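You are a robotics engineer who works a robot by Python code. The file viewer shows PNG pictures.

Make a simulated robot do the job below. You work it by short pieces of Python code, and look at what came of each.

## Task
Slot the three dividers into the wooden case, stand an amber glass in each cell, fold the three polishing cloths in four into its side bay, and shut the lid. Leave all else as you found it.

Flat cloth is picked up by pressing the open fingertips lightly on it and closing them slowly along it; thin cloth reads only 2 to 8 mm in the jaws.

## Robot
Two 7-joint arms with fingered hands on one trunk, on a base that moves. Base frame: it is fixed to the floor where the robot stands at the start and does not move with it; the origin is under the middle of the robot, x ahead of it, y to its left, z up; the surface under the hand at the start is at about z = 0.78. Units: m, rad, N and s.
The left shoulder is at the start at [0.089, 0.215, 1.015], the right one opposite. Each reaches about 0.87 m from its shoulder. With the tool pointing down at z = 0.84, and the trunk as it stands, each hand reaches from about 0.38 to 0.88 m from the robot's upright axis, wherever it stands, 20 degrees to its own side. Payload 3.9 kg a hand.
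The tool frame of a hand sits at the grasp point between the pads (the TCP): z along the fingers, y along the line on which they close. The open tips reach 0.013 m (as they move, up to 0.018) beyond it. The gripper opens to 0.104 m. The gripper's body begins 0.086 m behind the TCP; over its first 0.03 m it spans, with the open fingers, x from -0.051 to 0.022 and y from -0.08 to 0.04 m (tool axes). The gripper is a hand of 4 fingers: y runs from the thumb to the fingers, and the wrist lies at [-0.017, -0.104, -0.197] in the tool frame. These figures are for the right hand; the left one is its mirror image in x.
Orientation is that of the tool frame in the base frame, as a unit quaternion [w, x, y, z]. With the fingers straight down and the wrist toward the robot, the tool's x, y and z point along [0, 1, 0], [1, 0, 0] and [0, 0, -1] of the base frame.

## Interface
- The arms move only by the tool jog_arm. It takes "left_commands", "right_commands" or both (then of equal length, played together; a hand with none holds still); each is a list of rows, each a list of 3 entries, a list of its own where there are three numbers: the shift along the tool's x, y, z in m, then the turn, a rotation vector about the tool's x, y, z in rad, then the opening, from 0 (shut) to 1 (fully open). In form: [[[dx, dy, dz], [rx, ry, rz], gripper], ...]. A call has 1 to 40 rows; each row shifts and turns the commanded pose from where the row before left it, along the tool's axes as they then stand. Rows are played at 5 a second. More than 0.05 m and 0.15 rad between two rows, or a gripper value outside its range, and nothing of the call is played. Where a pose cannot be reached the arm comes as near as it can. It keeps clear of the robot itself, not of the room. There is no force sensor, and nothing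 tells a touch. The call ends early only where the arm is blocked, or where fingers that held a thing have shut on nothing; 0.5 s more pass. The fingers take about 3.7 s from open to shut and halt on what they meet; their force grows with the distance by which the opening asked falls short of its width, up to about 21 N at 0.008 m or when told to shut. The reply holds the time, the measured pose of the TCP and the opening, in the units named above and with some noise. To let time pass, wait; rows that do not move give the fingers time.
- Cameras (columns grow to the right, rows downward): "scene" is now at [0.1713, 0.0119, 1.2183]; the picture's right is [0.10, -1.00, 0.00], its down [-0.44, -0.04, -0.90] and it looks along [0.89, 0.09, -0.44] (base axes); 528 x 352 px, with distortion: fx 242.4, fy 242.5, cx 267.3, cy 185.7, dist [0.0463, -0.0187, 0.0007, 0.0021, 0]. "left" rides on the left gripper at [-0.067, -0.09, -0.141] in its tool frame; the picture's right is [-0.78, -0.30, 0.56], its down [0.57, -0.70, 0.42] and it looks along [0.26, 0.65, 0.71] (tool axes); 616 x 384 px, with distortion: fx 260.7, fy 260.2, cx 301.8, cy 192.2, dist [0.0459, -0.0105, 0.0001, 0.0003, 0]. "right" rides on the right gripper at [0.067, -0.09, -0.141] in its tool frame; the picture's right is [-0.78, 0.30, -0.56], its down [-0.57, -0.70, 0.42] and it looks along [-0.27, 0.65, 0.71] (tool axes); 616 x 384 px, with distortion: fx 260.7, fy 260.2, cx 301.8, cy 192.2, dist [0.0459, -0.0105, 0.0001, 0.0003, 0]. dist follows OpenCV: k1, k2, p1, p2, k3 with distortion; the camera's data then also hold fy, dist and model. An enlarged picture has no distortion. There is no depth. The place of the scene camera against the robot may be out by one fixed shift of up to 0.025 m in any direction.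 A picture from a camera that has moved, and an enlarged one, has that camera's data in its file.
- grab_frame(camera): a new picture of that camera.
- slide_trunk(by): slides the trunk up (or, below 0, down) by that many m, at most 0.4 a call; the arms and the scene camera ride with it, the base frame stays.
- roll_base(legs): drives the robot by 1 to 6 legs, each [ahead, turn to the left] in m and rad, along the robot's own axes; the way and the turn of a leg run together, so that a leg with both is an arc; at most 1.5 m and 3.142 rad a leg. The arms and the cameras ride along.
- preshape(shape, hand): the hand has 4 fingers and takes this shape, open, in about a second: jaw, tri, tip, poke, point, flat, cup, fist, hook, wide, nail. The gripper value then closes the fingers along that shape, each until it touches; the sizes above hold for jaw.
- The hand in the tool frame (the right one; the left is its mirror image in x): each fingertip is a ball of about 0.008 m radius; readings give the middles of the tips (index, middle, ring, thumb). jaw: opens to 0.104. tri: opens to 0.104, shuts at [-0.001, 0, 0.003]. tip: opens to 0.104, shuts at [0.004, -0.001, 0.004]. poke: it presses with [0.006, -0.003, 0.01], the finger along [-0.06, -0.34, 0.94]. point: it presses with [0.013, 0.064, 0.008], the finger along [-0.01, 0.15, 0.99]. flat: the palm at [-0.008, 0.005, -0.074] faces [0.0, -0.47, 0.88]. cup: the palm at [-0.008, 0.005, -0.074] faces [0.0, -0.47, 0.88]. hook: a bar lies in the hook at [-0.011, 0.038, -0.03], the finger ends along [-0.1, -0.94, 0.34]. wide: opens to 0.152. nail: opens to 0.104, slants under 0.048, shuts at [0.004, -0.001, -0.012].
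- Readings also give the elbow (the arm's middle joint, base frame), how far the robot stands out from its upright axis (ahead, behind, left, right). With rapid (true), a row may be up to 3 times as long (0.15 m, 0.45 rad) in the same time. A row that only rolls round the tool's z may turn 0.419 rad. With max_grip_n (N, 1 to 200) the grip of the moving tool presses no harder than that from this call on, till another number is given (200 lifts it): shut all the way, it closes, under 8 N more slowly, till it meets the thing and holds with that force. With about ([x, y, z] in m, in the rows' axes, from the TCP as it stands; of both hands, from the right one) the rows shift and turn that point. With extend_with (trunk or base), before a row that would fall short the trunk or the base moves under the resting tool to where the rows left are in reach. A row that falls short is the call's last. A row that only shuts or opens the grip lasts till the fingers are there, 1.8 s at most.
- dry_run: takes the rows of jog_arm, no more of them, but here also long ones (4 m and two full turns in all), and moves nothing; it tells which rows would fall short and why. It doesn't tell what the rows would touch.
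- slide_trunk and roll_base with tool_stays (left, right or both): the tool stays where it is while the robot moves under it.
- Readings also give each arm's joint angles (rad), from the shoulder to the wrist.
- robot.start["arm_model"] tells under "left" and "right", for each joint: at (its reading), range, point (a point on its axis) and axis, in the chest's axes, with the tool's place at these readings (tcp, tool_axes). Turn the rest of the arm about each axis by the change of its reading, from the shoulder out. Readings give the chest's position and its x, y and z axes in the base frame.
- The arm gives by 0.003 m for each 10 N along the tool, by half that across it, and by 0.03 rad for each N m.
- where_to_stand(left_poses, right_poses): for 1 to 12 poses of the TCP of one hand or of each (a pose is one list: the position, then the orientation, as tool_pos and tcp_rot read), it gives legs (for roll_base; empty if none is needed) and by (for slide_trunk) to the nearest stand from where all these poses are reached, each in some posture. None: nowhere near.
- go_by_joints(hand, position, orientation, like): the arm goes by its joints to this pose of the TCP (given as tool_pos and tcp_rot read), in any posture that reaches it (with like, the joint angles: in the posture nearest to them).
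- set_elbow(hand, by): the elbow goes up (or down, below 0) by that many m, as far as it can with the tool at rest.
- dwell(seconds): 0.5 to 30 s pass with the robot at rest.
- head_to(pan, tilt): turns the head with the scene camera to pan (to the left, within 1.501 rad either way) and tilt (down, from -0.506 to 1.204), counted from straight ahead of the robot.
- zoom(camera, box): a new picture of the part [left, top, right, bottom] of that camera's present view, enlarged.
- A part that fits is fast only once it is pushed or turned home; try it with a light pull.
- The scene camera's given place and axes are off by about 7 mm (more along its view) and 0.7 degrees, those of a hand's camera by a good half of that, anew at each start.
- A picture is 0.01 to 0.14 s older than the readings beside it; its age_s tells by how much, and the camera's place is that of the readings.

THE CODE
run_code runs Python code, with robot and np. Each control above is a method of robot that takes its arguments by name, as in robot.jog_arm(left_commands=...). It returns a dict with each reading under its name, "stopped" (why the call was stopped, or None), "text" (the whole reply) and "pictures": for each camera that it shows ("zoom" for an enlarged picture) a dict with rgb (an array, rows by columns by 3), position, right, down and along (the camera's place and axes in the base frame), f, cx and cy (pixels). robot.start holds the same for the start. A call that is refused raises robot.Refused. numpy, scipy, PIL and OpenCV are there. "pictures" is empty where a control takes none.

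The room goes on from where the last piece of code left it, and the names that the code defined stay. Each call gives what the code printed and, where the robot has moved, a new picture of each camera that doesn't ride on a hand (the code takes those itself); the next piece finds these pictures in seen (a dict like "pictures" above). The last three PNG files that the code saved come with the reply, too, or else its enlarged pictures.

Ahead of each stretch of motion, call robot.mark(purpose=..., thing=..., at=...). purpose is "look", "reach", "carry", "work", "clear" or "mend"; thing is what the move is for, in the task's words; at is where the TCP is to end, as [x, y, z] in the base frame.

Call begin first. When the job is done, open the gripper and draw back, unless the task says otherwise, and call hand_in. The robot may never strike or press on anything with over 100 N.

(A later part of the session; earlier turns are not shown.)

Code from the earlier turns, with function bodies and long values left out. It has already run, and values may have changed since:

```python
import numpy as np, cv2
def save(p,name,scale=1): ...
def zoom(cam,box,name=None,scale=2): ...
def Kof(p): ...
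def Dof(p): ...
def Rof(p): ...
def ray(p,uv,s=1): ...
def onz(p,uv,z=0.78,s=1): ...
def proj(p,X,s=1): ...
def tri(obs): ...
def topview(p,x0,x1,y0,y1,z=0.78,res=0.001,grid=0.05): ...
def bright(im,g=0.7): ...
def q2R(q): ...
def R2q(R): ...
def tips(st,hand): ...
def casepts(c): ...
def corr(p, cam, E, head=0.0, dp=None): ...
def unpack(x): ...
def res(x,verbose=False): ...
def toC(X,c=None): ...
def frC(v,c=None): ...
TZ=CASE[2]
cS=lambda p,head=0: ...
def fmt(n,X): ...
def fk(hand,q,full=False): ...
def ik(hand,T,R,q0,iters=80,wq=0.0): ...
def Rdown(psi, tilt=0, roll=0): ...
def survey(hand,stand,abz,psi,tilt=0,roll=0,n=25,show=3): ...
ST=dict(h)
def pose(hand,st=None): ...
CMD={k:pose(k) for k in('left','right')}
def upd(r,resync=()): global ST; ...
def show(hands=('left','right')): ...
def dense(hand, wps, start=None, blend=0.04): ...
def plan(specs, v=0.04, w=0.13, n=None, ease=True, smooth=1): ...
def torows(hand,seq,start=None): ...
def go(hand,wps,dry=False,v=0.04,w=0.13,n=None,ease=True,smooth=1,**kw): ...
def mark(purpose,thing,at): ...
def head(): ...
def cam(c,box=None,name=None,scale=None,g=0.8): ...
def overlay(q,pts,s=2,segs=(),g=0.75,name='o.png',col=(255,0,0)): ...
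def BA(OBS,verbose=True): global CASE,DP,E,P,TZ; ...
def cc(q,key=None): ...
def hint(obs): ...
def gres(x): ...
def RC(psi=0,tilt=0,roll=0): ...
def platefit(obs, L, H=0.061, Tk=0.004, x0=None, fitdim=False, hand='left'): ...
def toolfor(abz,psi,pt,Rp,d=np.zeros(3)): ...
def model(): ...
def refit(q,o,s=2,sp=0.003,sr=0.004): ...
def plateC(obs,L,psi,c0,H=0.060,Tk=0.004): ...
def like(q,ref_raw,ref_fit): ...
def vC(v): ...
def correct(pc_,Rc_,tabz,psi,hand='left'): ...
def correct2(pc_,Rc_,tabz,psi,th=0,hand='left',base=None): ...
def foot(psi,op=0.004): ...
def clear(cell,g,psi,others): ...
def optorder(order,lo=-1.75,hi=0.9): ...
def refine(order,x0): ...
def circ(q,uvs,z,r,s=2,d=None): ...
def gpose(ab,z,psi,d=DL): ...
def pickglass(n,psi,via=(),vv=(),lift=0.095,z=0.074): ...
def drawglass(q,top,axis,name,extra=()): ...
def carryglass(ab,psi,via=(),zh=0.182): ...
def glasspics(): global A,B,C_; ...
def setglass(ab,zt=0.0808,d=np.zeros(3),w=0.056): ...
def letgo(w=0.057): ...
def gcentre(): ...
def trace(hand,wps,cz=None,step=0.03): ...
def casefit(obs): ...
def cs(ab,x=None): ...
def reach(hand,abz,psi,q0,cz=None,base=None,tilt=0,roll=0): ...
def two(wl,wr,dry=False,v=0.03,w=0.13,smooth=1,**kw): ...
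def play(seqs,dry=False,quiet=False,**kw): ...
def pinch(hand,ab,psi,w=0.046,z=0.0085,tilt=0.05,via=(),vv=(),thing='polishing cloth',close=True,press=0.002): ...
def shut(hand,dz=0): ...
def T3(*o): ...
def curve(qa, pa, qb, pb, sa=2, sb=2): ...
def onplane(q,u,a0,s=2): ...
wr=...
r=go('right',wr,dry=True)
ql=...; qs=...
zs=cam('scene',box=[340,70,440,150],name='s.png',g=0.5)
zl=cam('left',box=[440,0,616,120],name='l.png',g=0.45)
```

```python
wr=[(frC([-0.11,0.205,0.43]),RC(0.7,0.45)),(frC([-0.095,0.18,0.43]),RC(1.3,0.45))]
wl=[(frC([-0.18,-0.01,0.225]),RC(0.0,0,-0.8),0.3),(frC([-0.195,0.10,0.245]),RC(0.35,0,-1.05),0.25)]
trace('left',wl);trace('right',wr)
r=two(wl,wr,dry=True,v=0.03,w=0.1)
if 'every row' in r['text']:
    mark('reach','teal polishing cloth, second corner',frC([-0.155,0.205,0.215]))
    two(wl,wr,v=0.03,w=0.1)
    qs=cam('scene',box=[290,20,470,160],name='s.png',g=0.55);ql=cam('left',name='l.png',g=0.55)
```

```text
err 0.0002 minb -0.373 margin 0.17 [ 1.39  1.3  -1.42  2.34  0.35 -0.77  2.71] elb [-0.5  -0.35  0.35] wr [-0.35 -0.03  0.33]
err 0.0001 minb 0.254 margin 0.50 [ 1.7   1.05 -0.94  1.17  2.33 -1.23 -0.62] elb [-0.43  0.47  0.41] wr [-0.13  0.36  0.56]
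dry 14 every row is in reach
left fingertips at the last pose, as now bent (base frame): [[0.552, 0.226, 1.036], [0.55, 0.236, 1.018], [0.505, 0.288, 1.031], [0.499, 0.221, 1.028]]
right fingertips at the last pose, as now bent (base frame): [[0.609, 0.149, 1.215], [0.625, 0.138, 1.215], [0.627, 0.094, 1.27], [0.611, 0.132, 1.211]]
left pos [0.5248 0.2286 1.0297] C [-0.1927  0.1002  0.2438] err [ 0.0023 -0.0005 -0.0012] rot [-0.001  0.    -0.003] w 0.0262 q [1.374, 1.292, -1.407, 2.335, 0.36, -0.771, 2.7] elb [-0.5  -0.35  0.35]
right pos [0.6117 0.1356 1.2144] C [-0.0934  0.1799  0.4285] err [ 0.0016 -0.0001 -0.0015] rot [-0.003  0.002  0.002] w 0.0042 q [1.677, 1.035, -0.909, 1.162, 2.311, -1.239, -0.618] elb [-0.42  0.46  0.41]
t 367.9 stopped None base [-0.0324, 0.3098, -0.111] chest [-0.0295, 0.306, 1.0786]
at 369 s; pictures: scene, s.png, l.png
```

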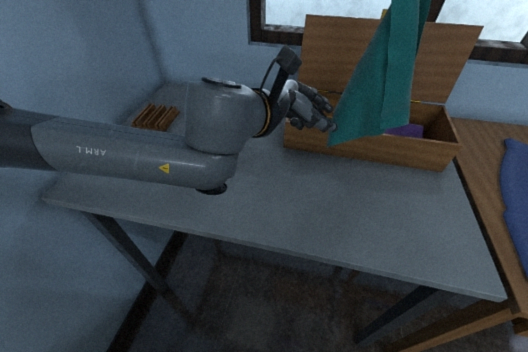

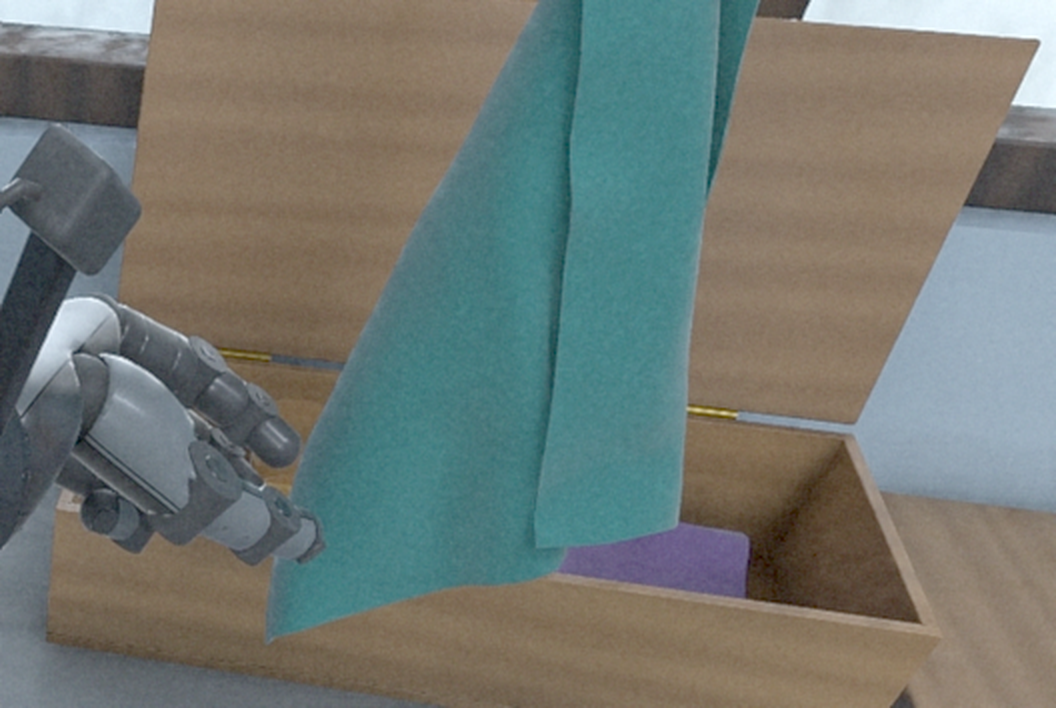

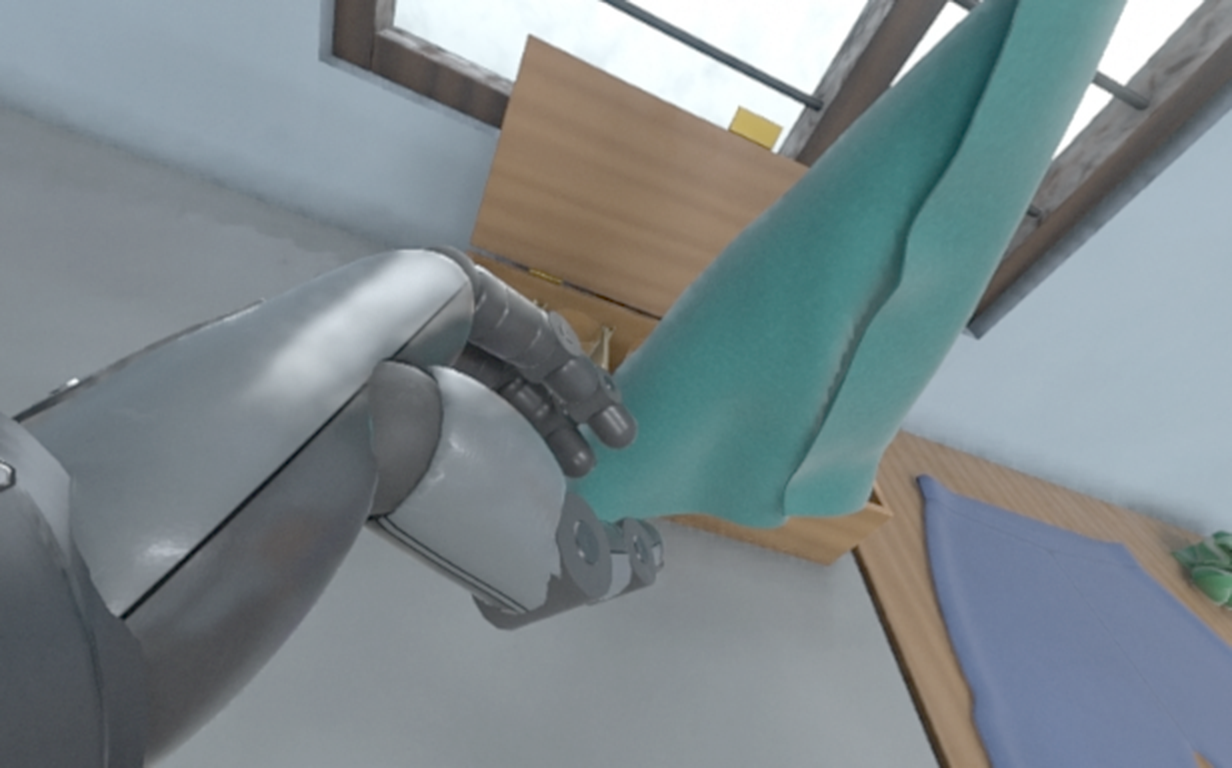

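```python
zs=cam('scene',box=[355,95,425,150],name='s.png',g=0.5);zl=cam('left',box=[330,190,470,280],name='l.png',g=0.5)
print('corner',T3((qs,(537,547),2),(ql,(786,517),2)))
qr=cam('right',name='r.png',g=0.55)
```

```text
corner (array([-0.1498,  0.2037,  0.2085]), array([0.0008, 0.0008]))
at 369 s; pictures: s.png, l.png, r.png
```

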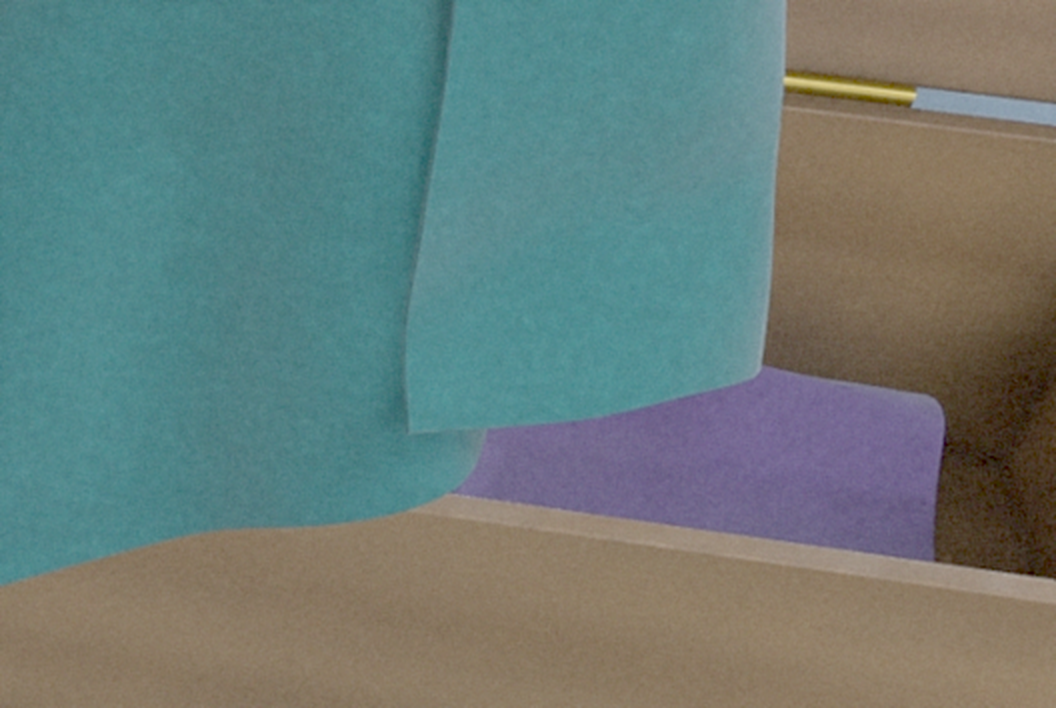

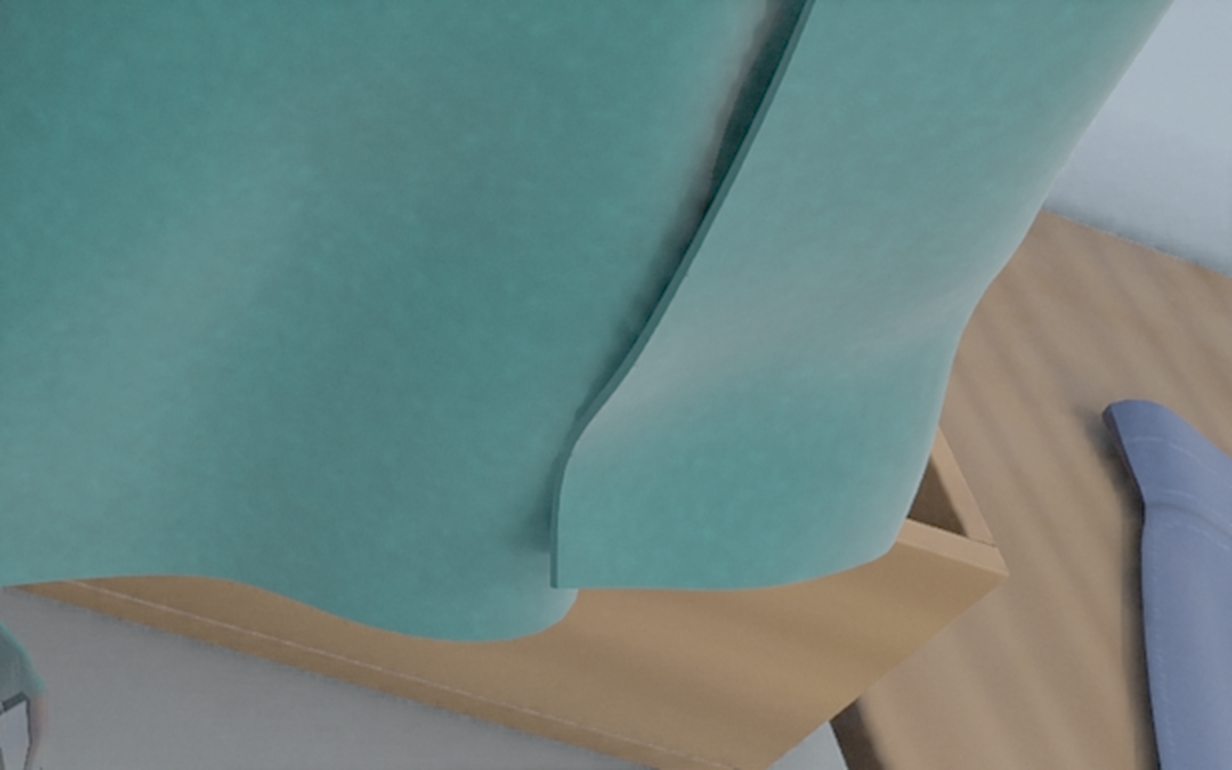

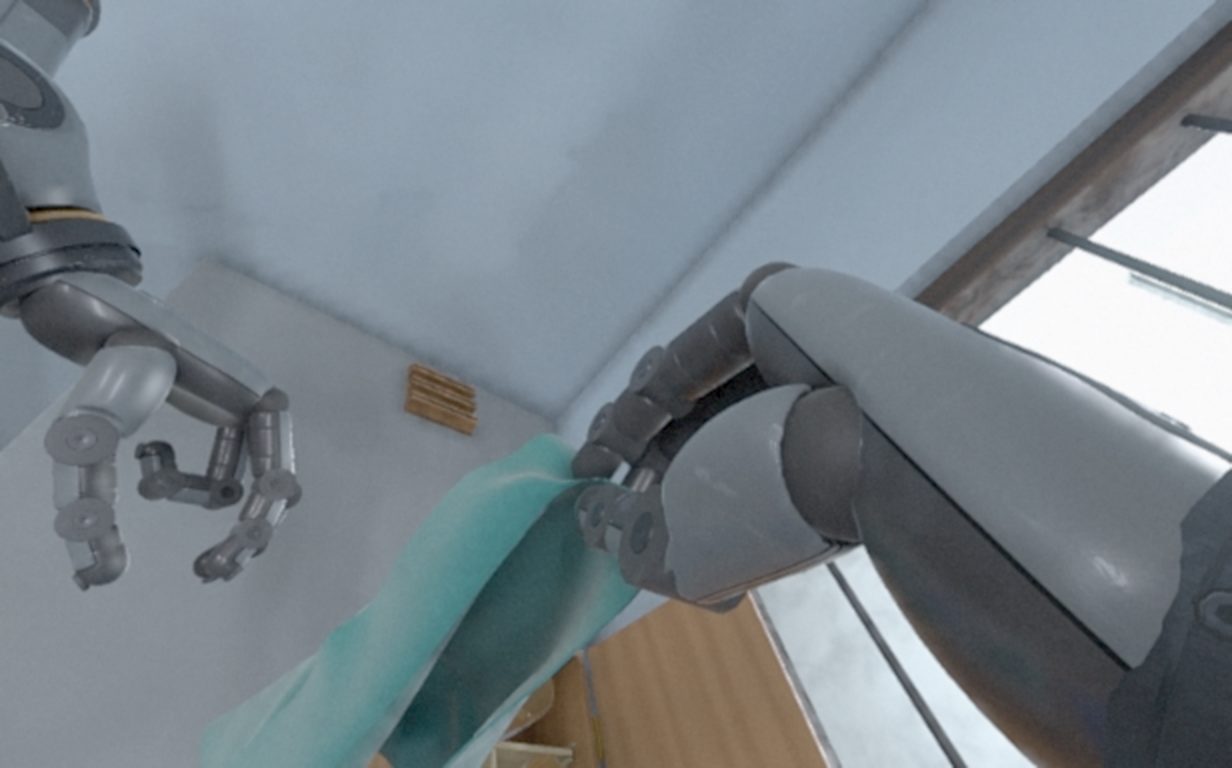

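```python
print('corner',T3((zs,(410,432),2),(zl,(555,587),2)))
print('vertical hem');curve(zs,[(407,340),(416,270),(430,190),(445,60)],zl,[(555,587),(556,500),(572,440),(640,345),(700,235),(760,115),(810,0)])
print('lower hem');curve(zs,[(480,429),(550,423),(620,412),(700,390)],zl,[(555,587),(700,589),(790,582),(860,566),(895,545)])
print('body hem');curve(zl,[(40,583),(200,576),(330,612),(440,640),(530,633),(572,605)],zs,[(-200,640),(0,583),(200,533),(300,526),(410,512),(460,485),(487,430)])
print(toC(tips(ST,'left')).round(4))
```

```text
corner (array([-0.1493,  0.2041,  0.2074]), array([0.0006, 0.0006]))
vertical hem
(407, 340) [-0.1424  0.2003  0.2178] [0. 0.]
(416, 270) [-0.1408  0.1981  0.2283] [0. 0.]
(430, 190) [-0.141   0.1956  0.241 ] [0.0001 0.0001]
(445, 60) [-0.1391  0.1914  0.2598] [0.0001 0.0001]
lower hem
(480, 429) [-0.1447  0.2146  0.2059] [0.0001 0.0001]
(550, 423) [-0.1432  0.2242  0.2075] [0.0001 0.0001]
(620, 412) [-0.1413  0.2336  0.2098] [0. 0.]
(700, 390) [-0.139   0.2436  0.2139] [0. 0.]
body hem
(40, 583) [-0.1259  0.1672  0.1578] [0.0001 0.0001]
(200, 576) [-0.1257  0.1855  0.1675] [0.0002 0.0002]
(330, 612) [-0.135   0.1964  0.1778] [0.0001 0.0001]
(440, 640) [-0.1419  0.2052  0.1861] [0. 0.]
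(530, 633) [-0.142   0.2141  0.1918] [0. 0.]
(572, 605) [-0.1408  0.2166  0.1972] [0. 0.]
[[-0.1705  0.0998  0.2494]
 [-0.1733  0.091   0.2324]
 [-0.22    0.0446  0.2446]
 [-0.2132  0.1095  0.2429]]
at 369 s; pictures: none, as the robot has not moved
```

```python
Rn=RC(0.3,0,-1.05)
wp=[(frC([-0.162,0.155,0.228]),Rn,0.22),(frC([-0.148,0.182,0.22]),),(frC([-0.143,0.2,0.218]),)]
r=go('left',wp,dry=True)
if 'every row' in r['text']:
    go('left',wp,v=[0.022,0.012,0.007],smooth=0)
    zs=cam('scene',box=[345,90,425,150],name='s.png',g=0.5);zl=cam('left',box=[260,170,420,290],name='l.png',g=0.5)
    print(toC(tips(ST,'left')).round(4))
```

```text
dry 5 every row is in reach
left fingertips at the last pose, as now bent (base frame): [[0.584, 0.118, 1.009], [0.582, 0.128, 0.991], [0.545, 0.182, 1.004], [0.541, 0.116, 1.002]]
left pos [0.5626 0.1218 1.0027] C [-0.1401  0.2005  0.2168] err [ 0.0028 -0.0009 -0.0012] rot [ 0.002  0.002 -0.006] w 0.0236 q [1.375, 0.867, -1.393, 1.983, 0.351, -0.806, 2.635] elb [-0.42 -0.26  0.3 ]
t 371.6 stopped None base [-0.0324, 0.3098, -0.111] chest [-0.0295, 0.3058, 1.0785]
[[-0.1196  0.2022  0.2221]
 [-0.1224  0.1928  0.2049]
 [-0.1645  0.1436  0.2178]
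 [-0.1577  0.2087  0.215 ]]
at 373 s; pictures: scene, s.png, l.png
```

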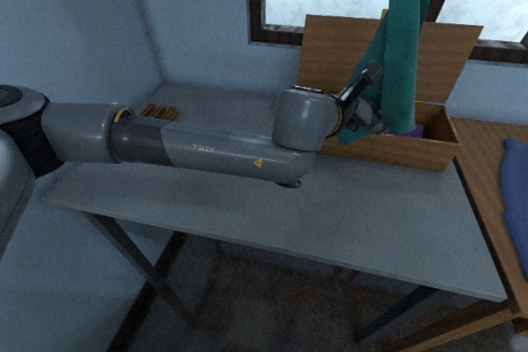

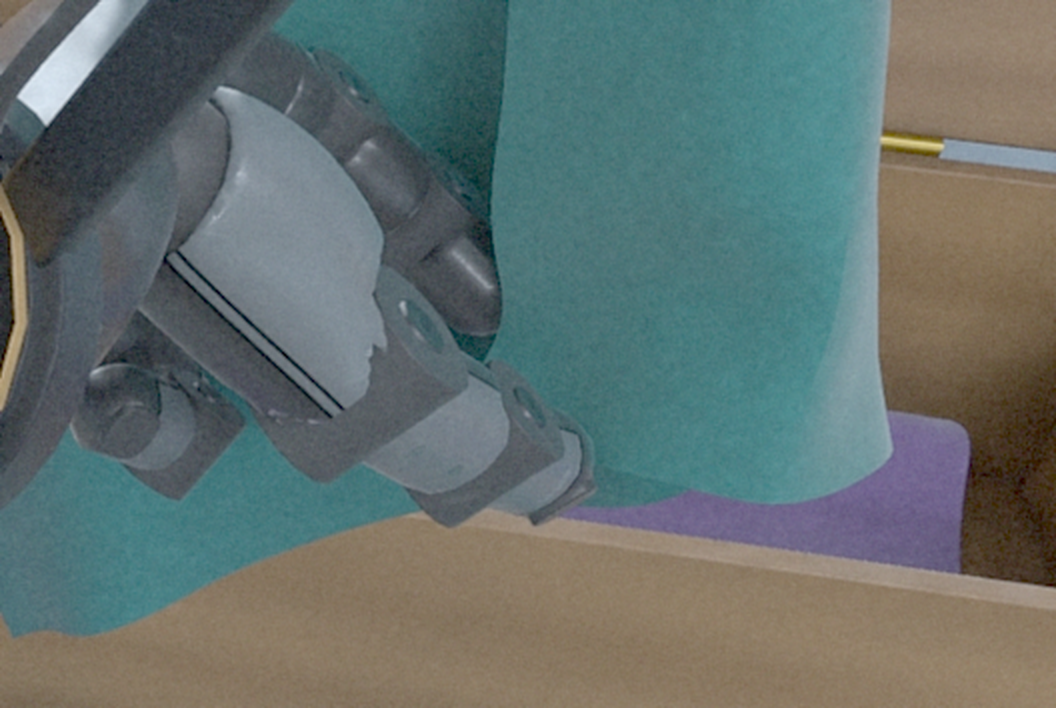

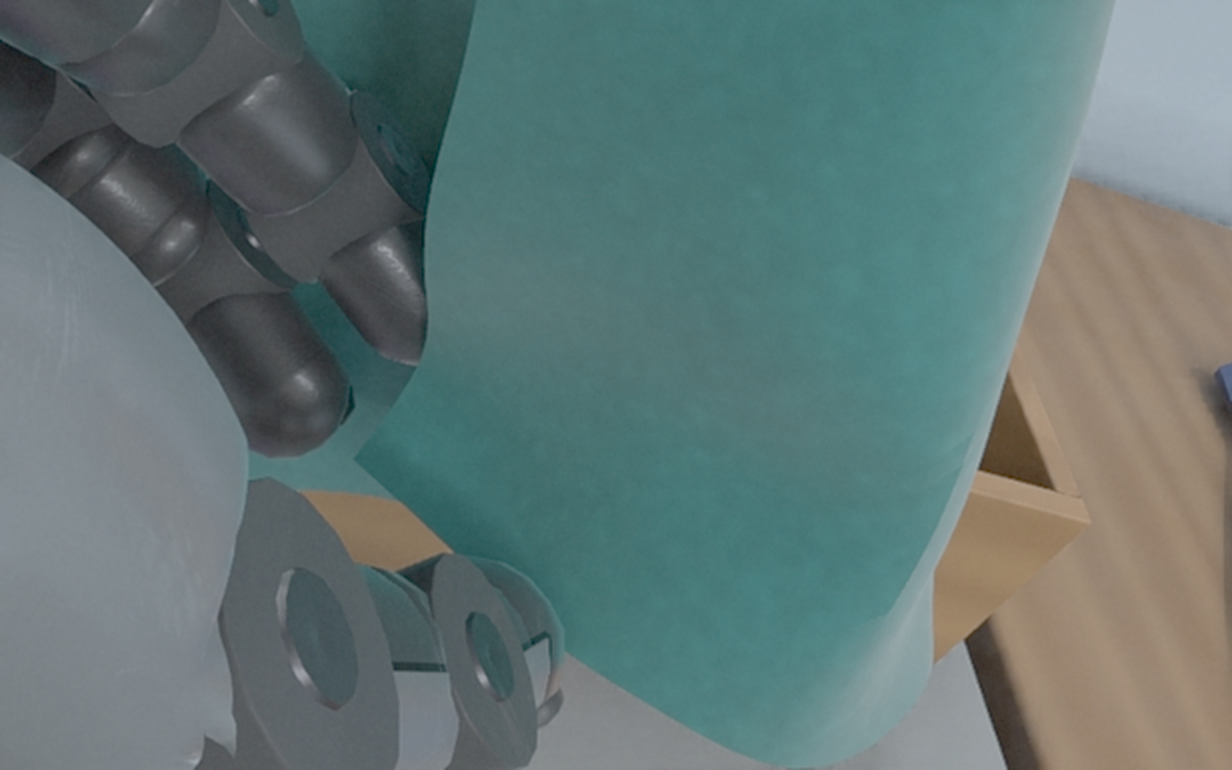

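```python
print('vertical hem');hh=curve(zs,[(488,357),(502,310),(495,230),(497,130),(508,10)],zl,[(355,458),(395,408),(420,365),(428,300),(427,220),(445,130),(475,0)])
print('lower hem');curve(zs,[(600,470),(690,490),(770,504),(840,490)],zl,[(355,458),(455,552),(565,655),(700,735),(790,768),(870,745),(925,680)])
for z in (0.205,0.21,0.215): print(toC(onz(zl,(355,458),TZ+z,2)).round(4))
```

```text
vertical hem
(488, 357) [-0.1119  0.2096  0.2023] [0. 0.]
(502, 310) [-0.074   0.2192  0.1895] [0. 0.]
(495, 230) [-0.0899  0.2085  0.2136] [0. 0.]
(497, 130) [-0.1011  0.1998  0.2375] [0. 0.]
(508, 10) [-0.1392  0.184   0.2744] [0.002 0.002]
lower hem
(600, 470) [-0.151   0.2221  0.2082] [0. 0.]
(690, 490) [-0.1598  0.2334  0.2124] [0. 0.]
(770, 504) [-0.1613  0.2449  0.2128] [0.0001 0.0001]
(840, 490) [-0.1559  0.2559  0.2136] [0. 0.]
[-0.1292  0.2004  0.205 ]
[-0.1335  0.1982  0.21  ]
[-0.1379  0.1961  0.215 ]
at 373 s; pictures: none, as the robot has not moved
```

```python
p0=CMD['left'][0];p1=p0+vC([-0.005,0.009,0.0])
play({'left':[(p0+(p1-p0)*0.5,Rn,0.21),(p1,Rn,0.19),(p1,Rn,0.14)]})
zs=cam('scene',box=[345,90,425,150],name='s.png',g=0.5);zl=cam('left',box=[260,170,420,290],name='l.png',g=0.5)
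print(toC(tips(ST,'left')).round(4))
```

```text
left pos [0.5565 0.1133 1.0023] C [-0.1449  0.2098  0.2164] err [ 0.003  -0.0012 -0.0016] rot [-0.002  0.002  0.001] w 0.0125 q [1.374, 0.84, -1.389, 1.983, 0.33, -0.834, 2.644] elb [-0.41 -0.26  0.3 ]
t 374.5 stopped None base [-0.0324, 0.3098, -0.111] chest [-0.0295, 0.3059, 1.0785]
[[-0.134   0.2123  0.2223]
 [-0.1359  0.2025  0.2065]
 [-0.171   0.1458  0.2221]
 [-0.1499  0.2115  0.2179]]
at 376 s; pictures: scene, s.png, l.png
```

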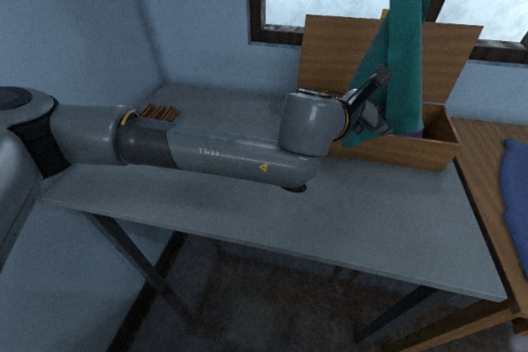

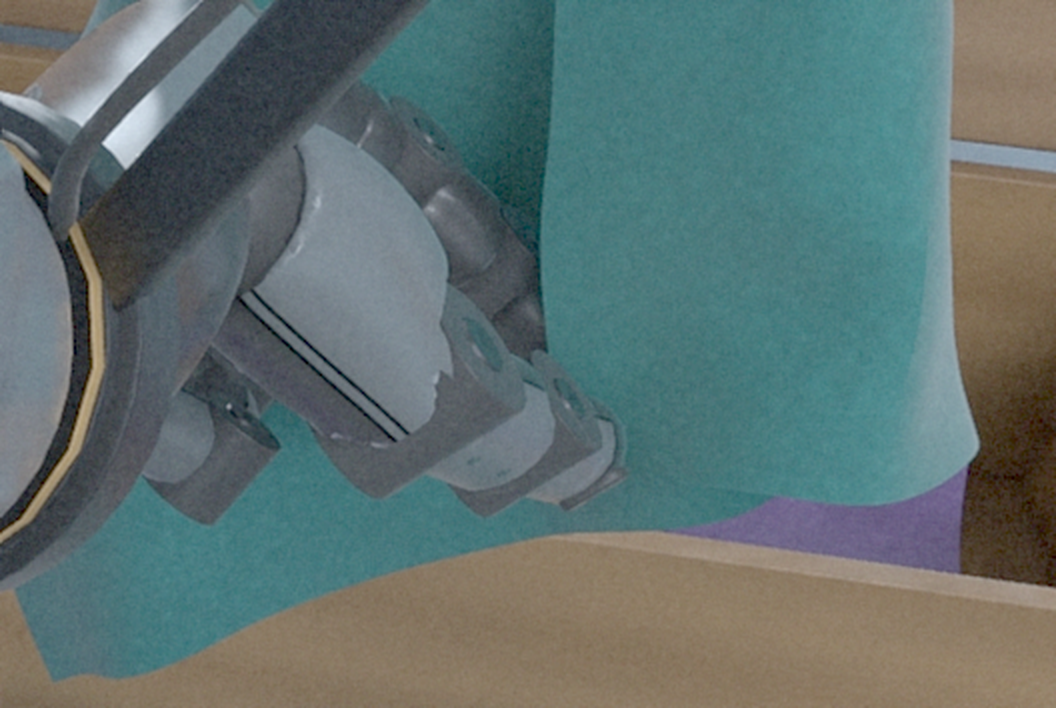

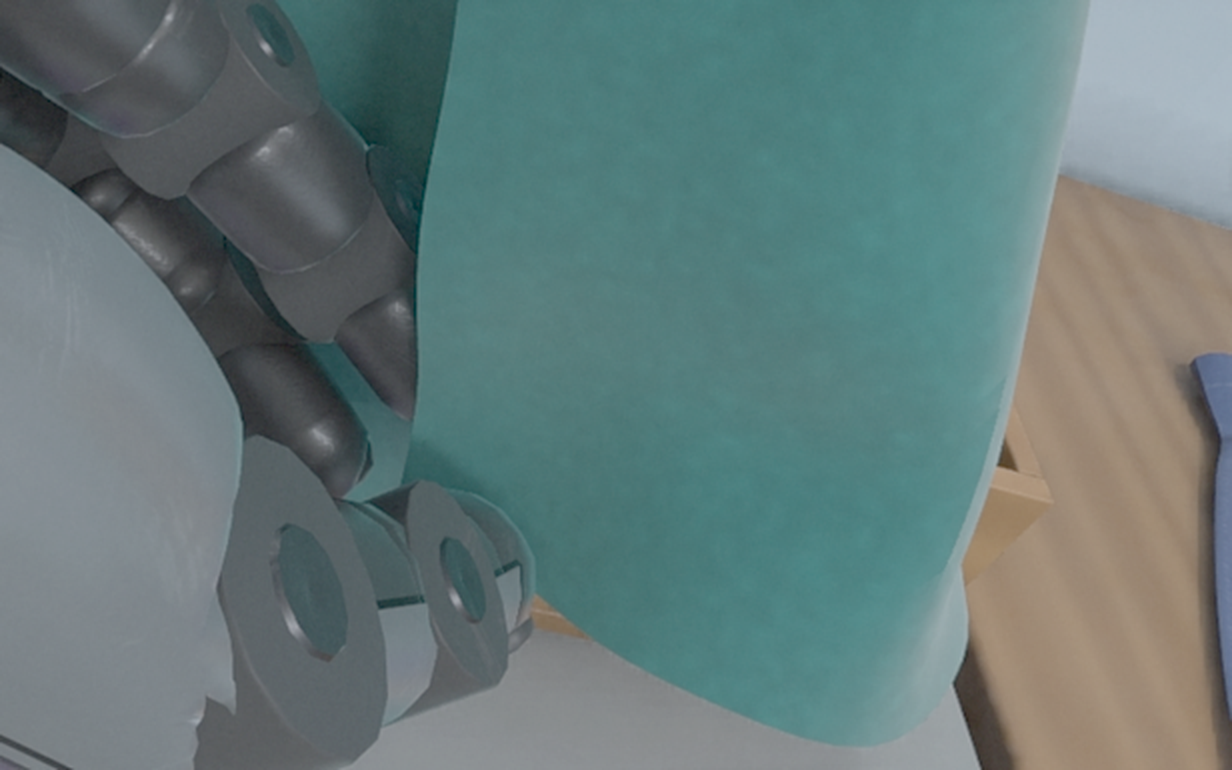

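```python
p0=CMD['left'][0];p1=p0+vC([-0.004,0.011,0.0])
play({'left':[(p0+(p1-p0)*0.25,RC(0.2,0,-1.05),0.2),(p0+(p1-p0)*0.6,RC(0.08,0,-1.05),0.2),(p1,RC(-0.03,0,-1.05),0.2)]})
zs=cam('scene',box=[355,90,435,150],name='s.png',g=0.5);zl=cam('left',box=[260,170,420,290],name='l.png',g=0.5)
print(toC(tips(ST,'left')).round(4))
```

```text
left pos [0.5511 0.1035 1.0025] C [-0.1488  0.2203  0.2166] err [ 0.0031 -0.0007 -0.0014] rot [ 0.001 -0.005 -0.003] w 0.0175 q [1.442, 0.894, -1.464, 1.88, 0.553, -0.38, 2.367] elb [-0.42 -0.27  0.32]
t 376.8 stopped None base [-0.0324, 0.3098, -0.111] chest [-0.0293, 0.3063, 1.0807]
[[-0.1304  0.2286  0.2214]
 [-0.1295  0.2188  0.2052]
 [-0.1544  0.1577  0.2166]
 [-0.1669  0.2223  0.2158]]
at 378 s; pictures: scene, s.png, l.png
```

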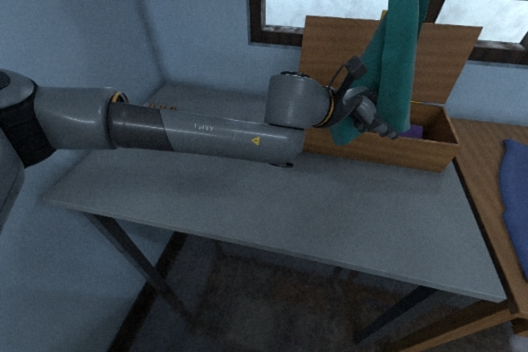

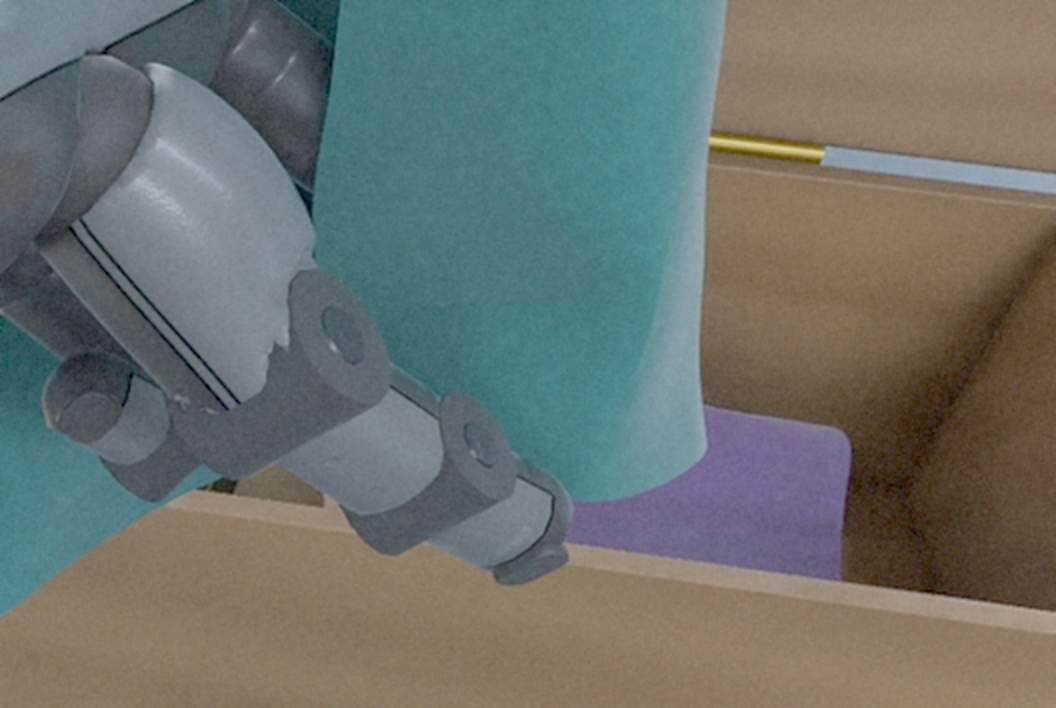

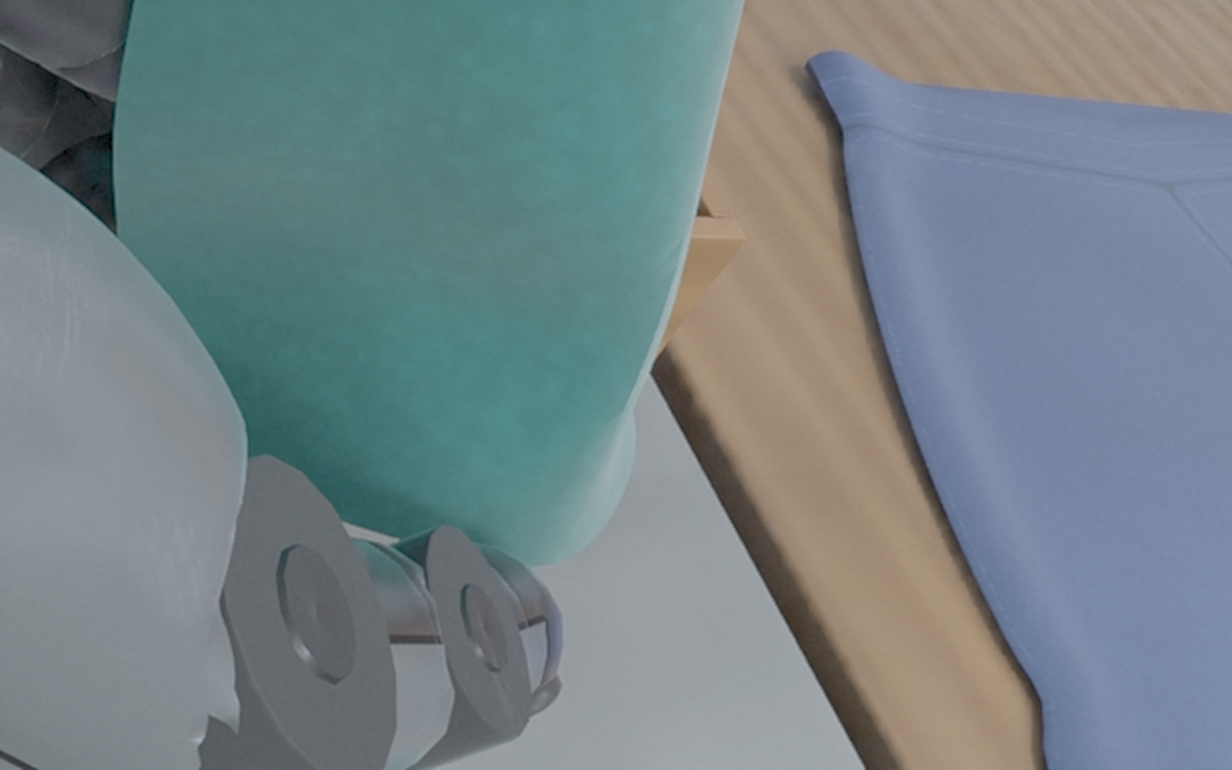

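```python
print(onplane(zs,(316,200),-0.14),onplane(zs,(335,50),-0.138),onplane(zl,(115,170),-0.14),onplane(zl,(360,530),-0.145))
p0=CMD['left'][0];p1=p0+vC([0.002,-0.017,0.001])
play({'left':[(p0+(p1-p0)*s,RC(-0.03+0.06*s,0,-1.05),0.2-0.03*s) for s in (0.3,0.7,1)]})
zs=cam('scene',box=[345,90,425,150],name='s.png',g=0.5);zl=cam('left',box=[260,170,420,290],name='l.png',g=0.5)
print(toC(tips(ST,'left')).round(4))
```

```text
[-0.14    0.1847  0.2469] [-0.138   0.18    0.2702] [-0.14    0.1811  0.2495] [-0.145   0.2244  0.2005]
left pos [0.5546 0.1203 1.0036] C [-0.1478  0.2031  0.2177] err [ 0.0022 -0.0005 -0.0013] rot [ 0.002 -0.004 -0.001] w 0.0163 q [1.421, 0.937, -1.452, 1.923, 0.499, -0.431, 2.426] elb [-0.43 -0.28  0.32]
t 379.0 stopped None base [-0.0324, 0.3098, -0.111] chest [-0.0295, 0.3063, 1.0803]
[[-0.1301  0.2102  0.2231]
 [-0.1315  0.2003  0.2063]
 [-0.1569  0.141   0.2178]
 [-0.1657  0.2062  0.2169]]
at 379 s; pictures: scene, s.png, l.png
```

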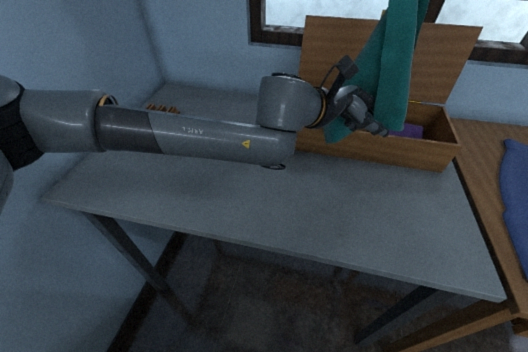

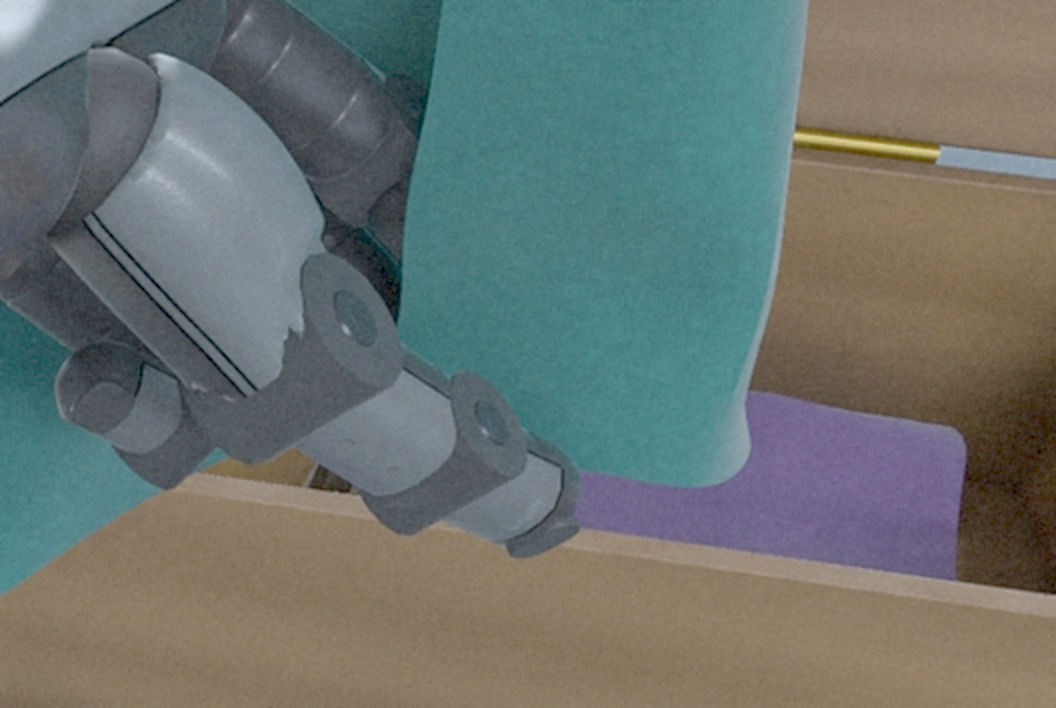

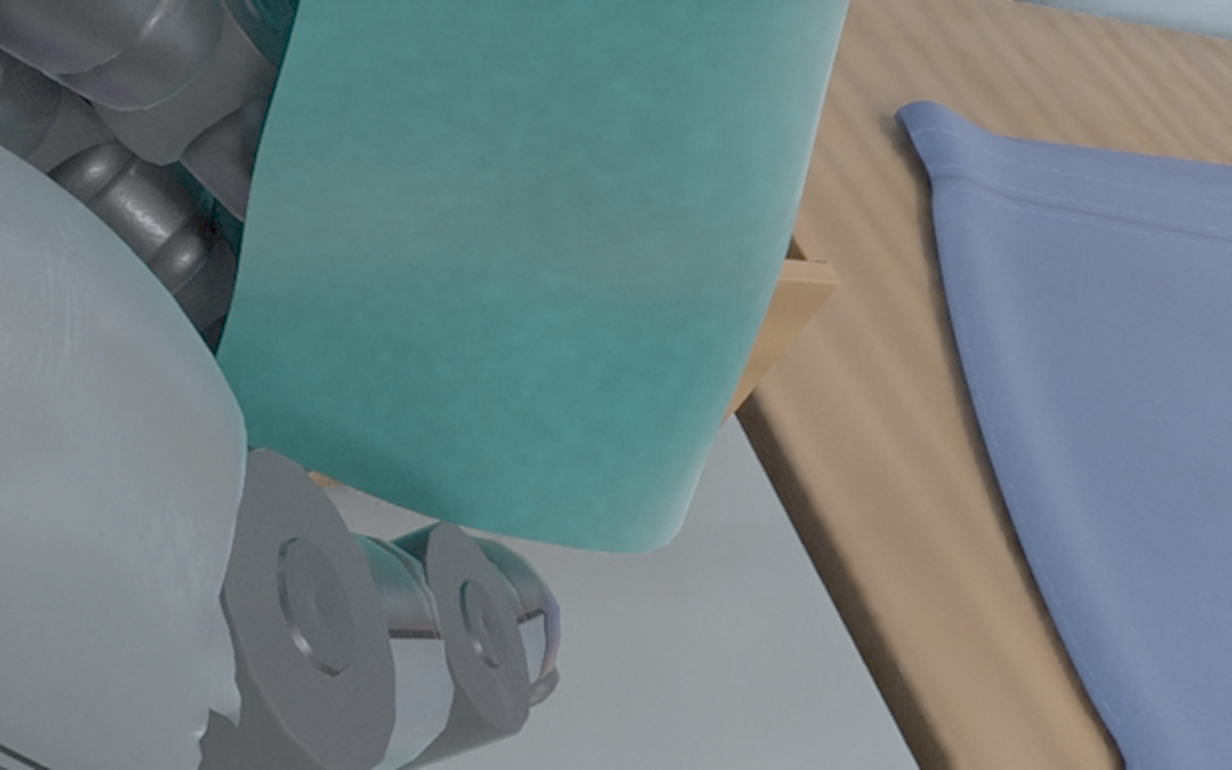

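```python
print(onplane(zs,(403,270),-0.141),onplane(zl,(225,330),-0.141),onplane(zl,(420,510),-0.145))
p0,R_=CMD['left'];p1=p0+vC([0.002,-0.006,0.002])
play({'left':[(p0+(p1-p0)*0.6,R_,0.16),(p1,R_,0.12),(p1,R_,0.07),(p1,R_,0),(p1,R_,0),(p1,R_,0)]})
zs=cam('scene',box=[345,90,425,150],name='s.png',g=0.5);zl=cam('left',box=[260,170,420,290],name='l.png',g=0.5)
print(toC(tips(ST,'left')).round(4),np.linalg.norm(np.array(ST['left_tool_pos'])-ST['right_tool_pos']))
```

```text
[-0.141   0.1841  0.2349] [-0.141   0.1808  0.2307] [-0.145   0.2116  0.2069]
left pos [0.5581 0.126  1.0054] C [-0.1451  0.197   0.2195] err [ 0.0029 -0.0004 -0.0015] rot [ 0.005 -0.002  0.   ] w 0.0 q [1.426, 0.955, -1.456, 1.925, 0.517, -0.414, 2.412] elb [-0.43 -0.28  0.33]
t 382.2 stopped None base [-0.0324, 0.3098, -0.111] chest [-0.0295, 0.3062, 1.0804]
[[-0.1404  0.2044  0.2228]
 [-0.1443  0.1946  0.2077]
 [-0.1532  0.129   0.2244]
 [-0.1523  0.2001  0.217 ]] 0.2156094153788279
at 382 s; pictures: scene, s.png, l.png
```

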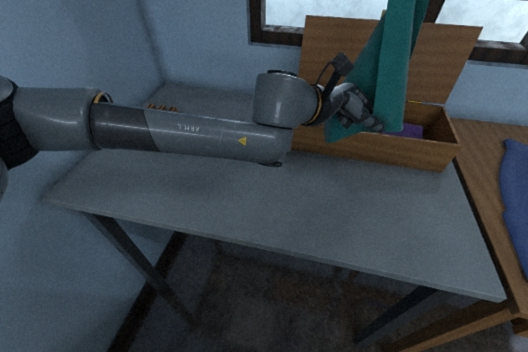

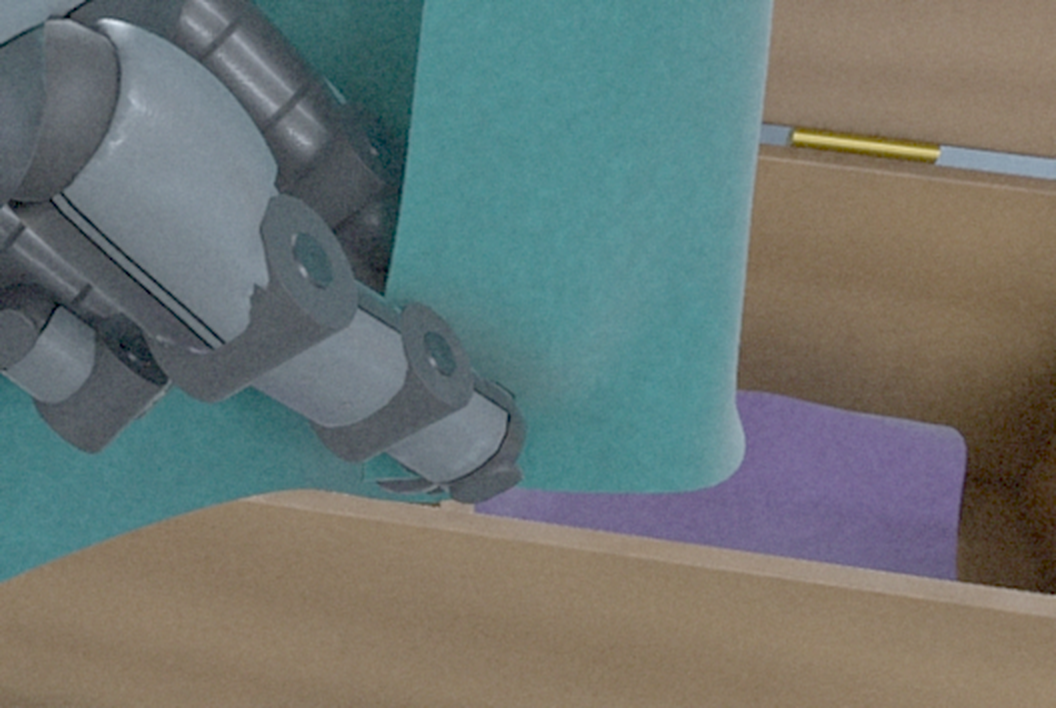

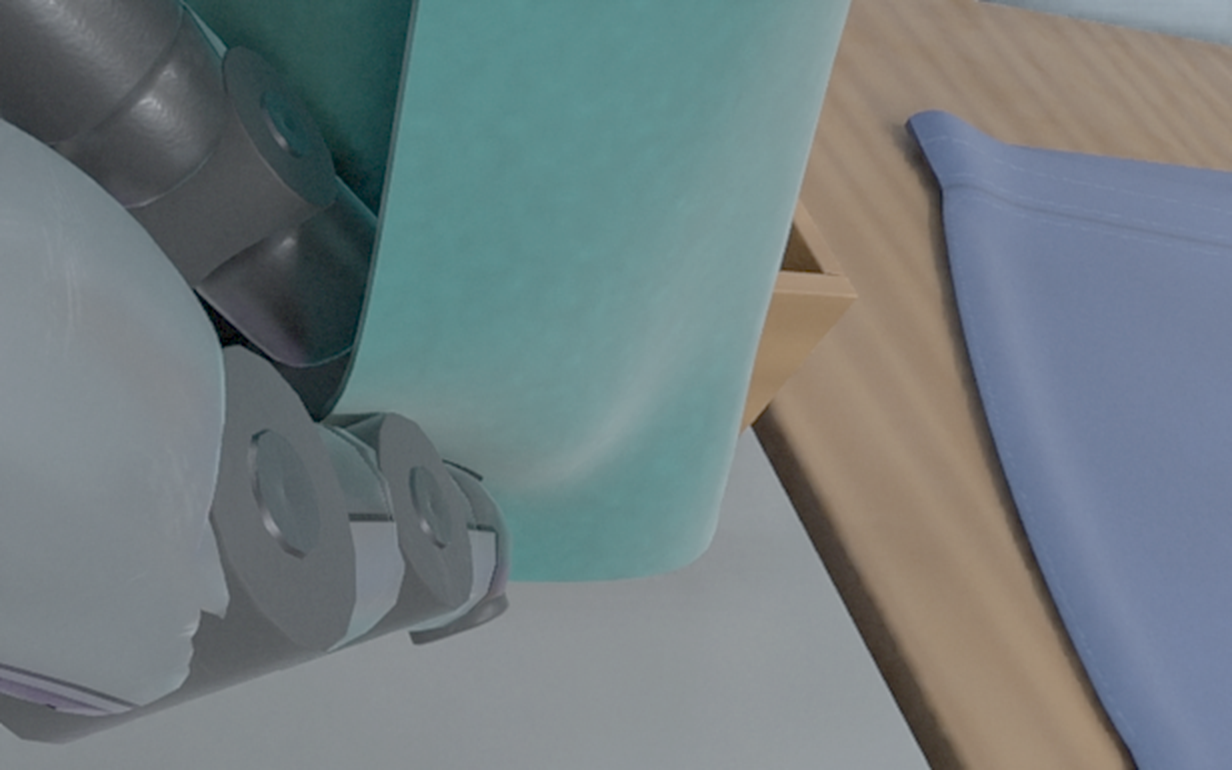

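```python
L0=toC(CMD['left'][0]);R0=toC(CMD['right'][0]);L1=np.array([-0.078,-0.005,0.305]);R1=np.array([-0.078,0.213,0.303])
wl=[];wr=[]
for s in (0.25,0.5,0.75,1.0):
    c=(L0+R0)/2*(1-s)+(L1+R1)/2*s;d0=R0-L0;d1=R1-L1
    om=np.arccos(d0@d1/np.linalg.norm(d0)/np.linalg.norm(d1));d=(np.sin((1-s)*om)*d0+np.sin(s*om)*d1)/np.sin(om)
    d*= (0.218 if s==1 else 0.211)/np.linalg.norm(d)
    wl.append((frC(c-d/2),RC(0.03-0.15*s,0.1*s,-1.05*(1-s))));wr.append((frC(c+d/2),RC(1.3-1.1*s,0.45-0.3*s)))
    print((c-d/2).round(3),(c+d/2).round(3))
r=two(wl,wr,dry=True,v=0.028)
if 'every row' in r['text']:
    mark('work','teal polishing cloth: spread it between both hands',wr[-1][0])
    two(wl,wr,v=0.028,w=0.1)
    qs=cam('scene',box=[240,10,440,190],name='s.png',g=0.55);qr=cam('right',name='r.png',g=0.6);ql=cam('left',name='l.png',g=0.6)
```

```text
[-0.135  0.132  0.224] [-0.086  0.202  0.417]
[-0.119  0.074  0.24 ] [-0.081  0.219  0.389]
[-0.099  0.028  0.269] [-0.078  0.222  0.349]
[-0.078 -0.005  0.305] [-0.078  0.213  0.303]
dry 11 every row is in reach
left fingertips at the last pose, as now bent (base frame): [[0.658, 0.308, 1.085], [0.66, 0.326, 1.085], [0.652, 0.348, 1.152], [0.65, 0.319, 1.085]]
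right fingertips at the last pose, as now bent (base frame): [[0.634, 0.109, 1.085], [0.632, 0.09, 1.086], [0.611, 0.07, 1.15], [0.62, 0.1, 1.086]]
left pos [0.6555 0.3151 1.0892] C [-0.0756 -0.004   0.3033] err [ 0.0022 -0.0013 -0.0017] rot [0.002 0.003 0.002] w 0.0 q [2.224, 1.014, -1.944, 1.679, 1.628, -0.866, 0.997] elb [-0.48 -0.24  0.5 ]
right pos [0.6243 0.101  1.0867] C [-0.076   0.2123  0.3008] err [ 0.002   0.0004 -0.0022] rot [0.004 0.    0.001] w 0.0042 q [1.815, 1.213, -1.464, 1.801, 1.354, -1.049, 0.946] elb [-0.46  0.49  0.43]
t 385.6 stopped None base [-0.0324, 0.3098, -0.111] chest [-0.0294, 0.3062, 1.0787]
at 387 s; pictures: scene, s.png, r.png, l.png
```

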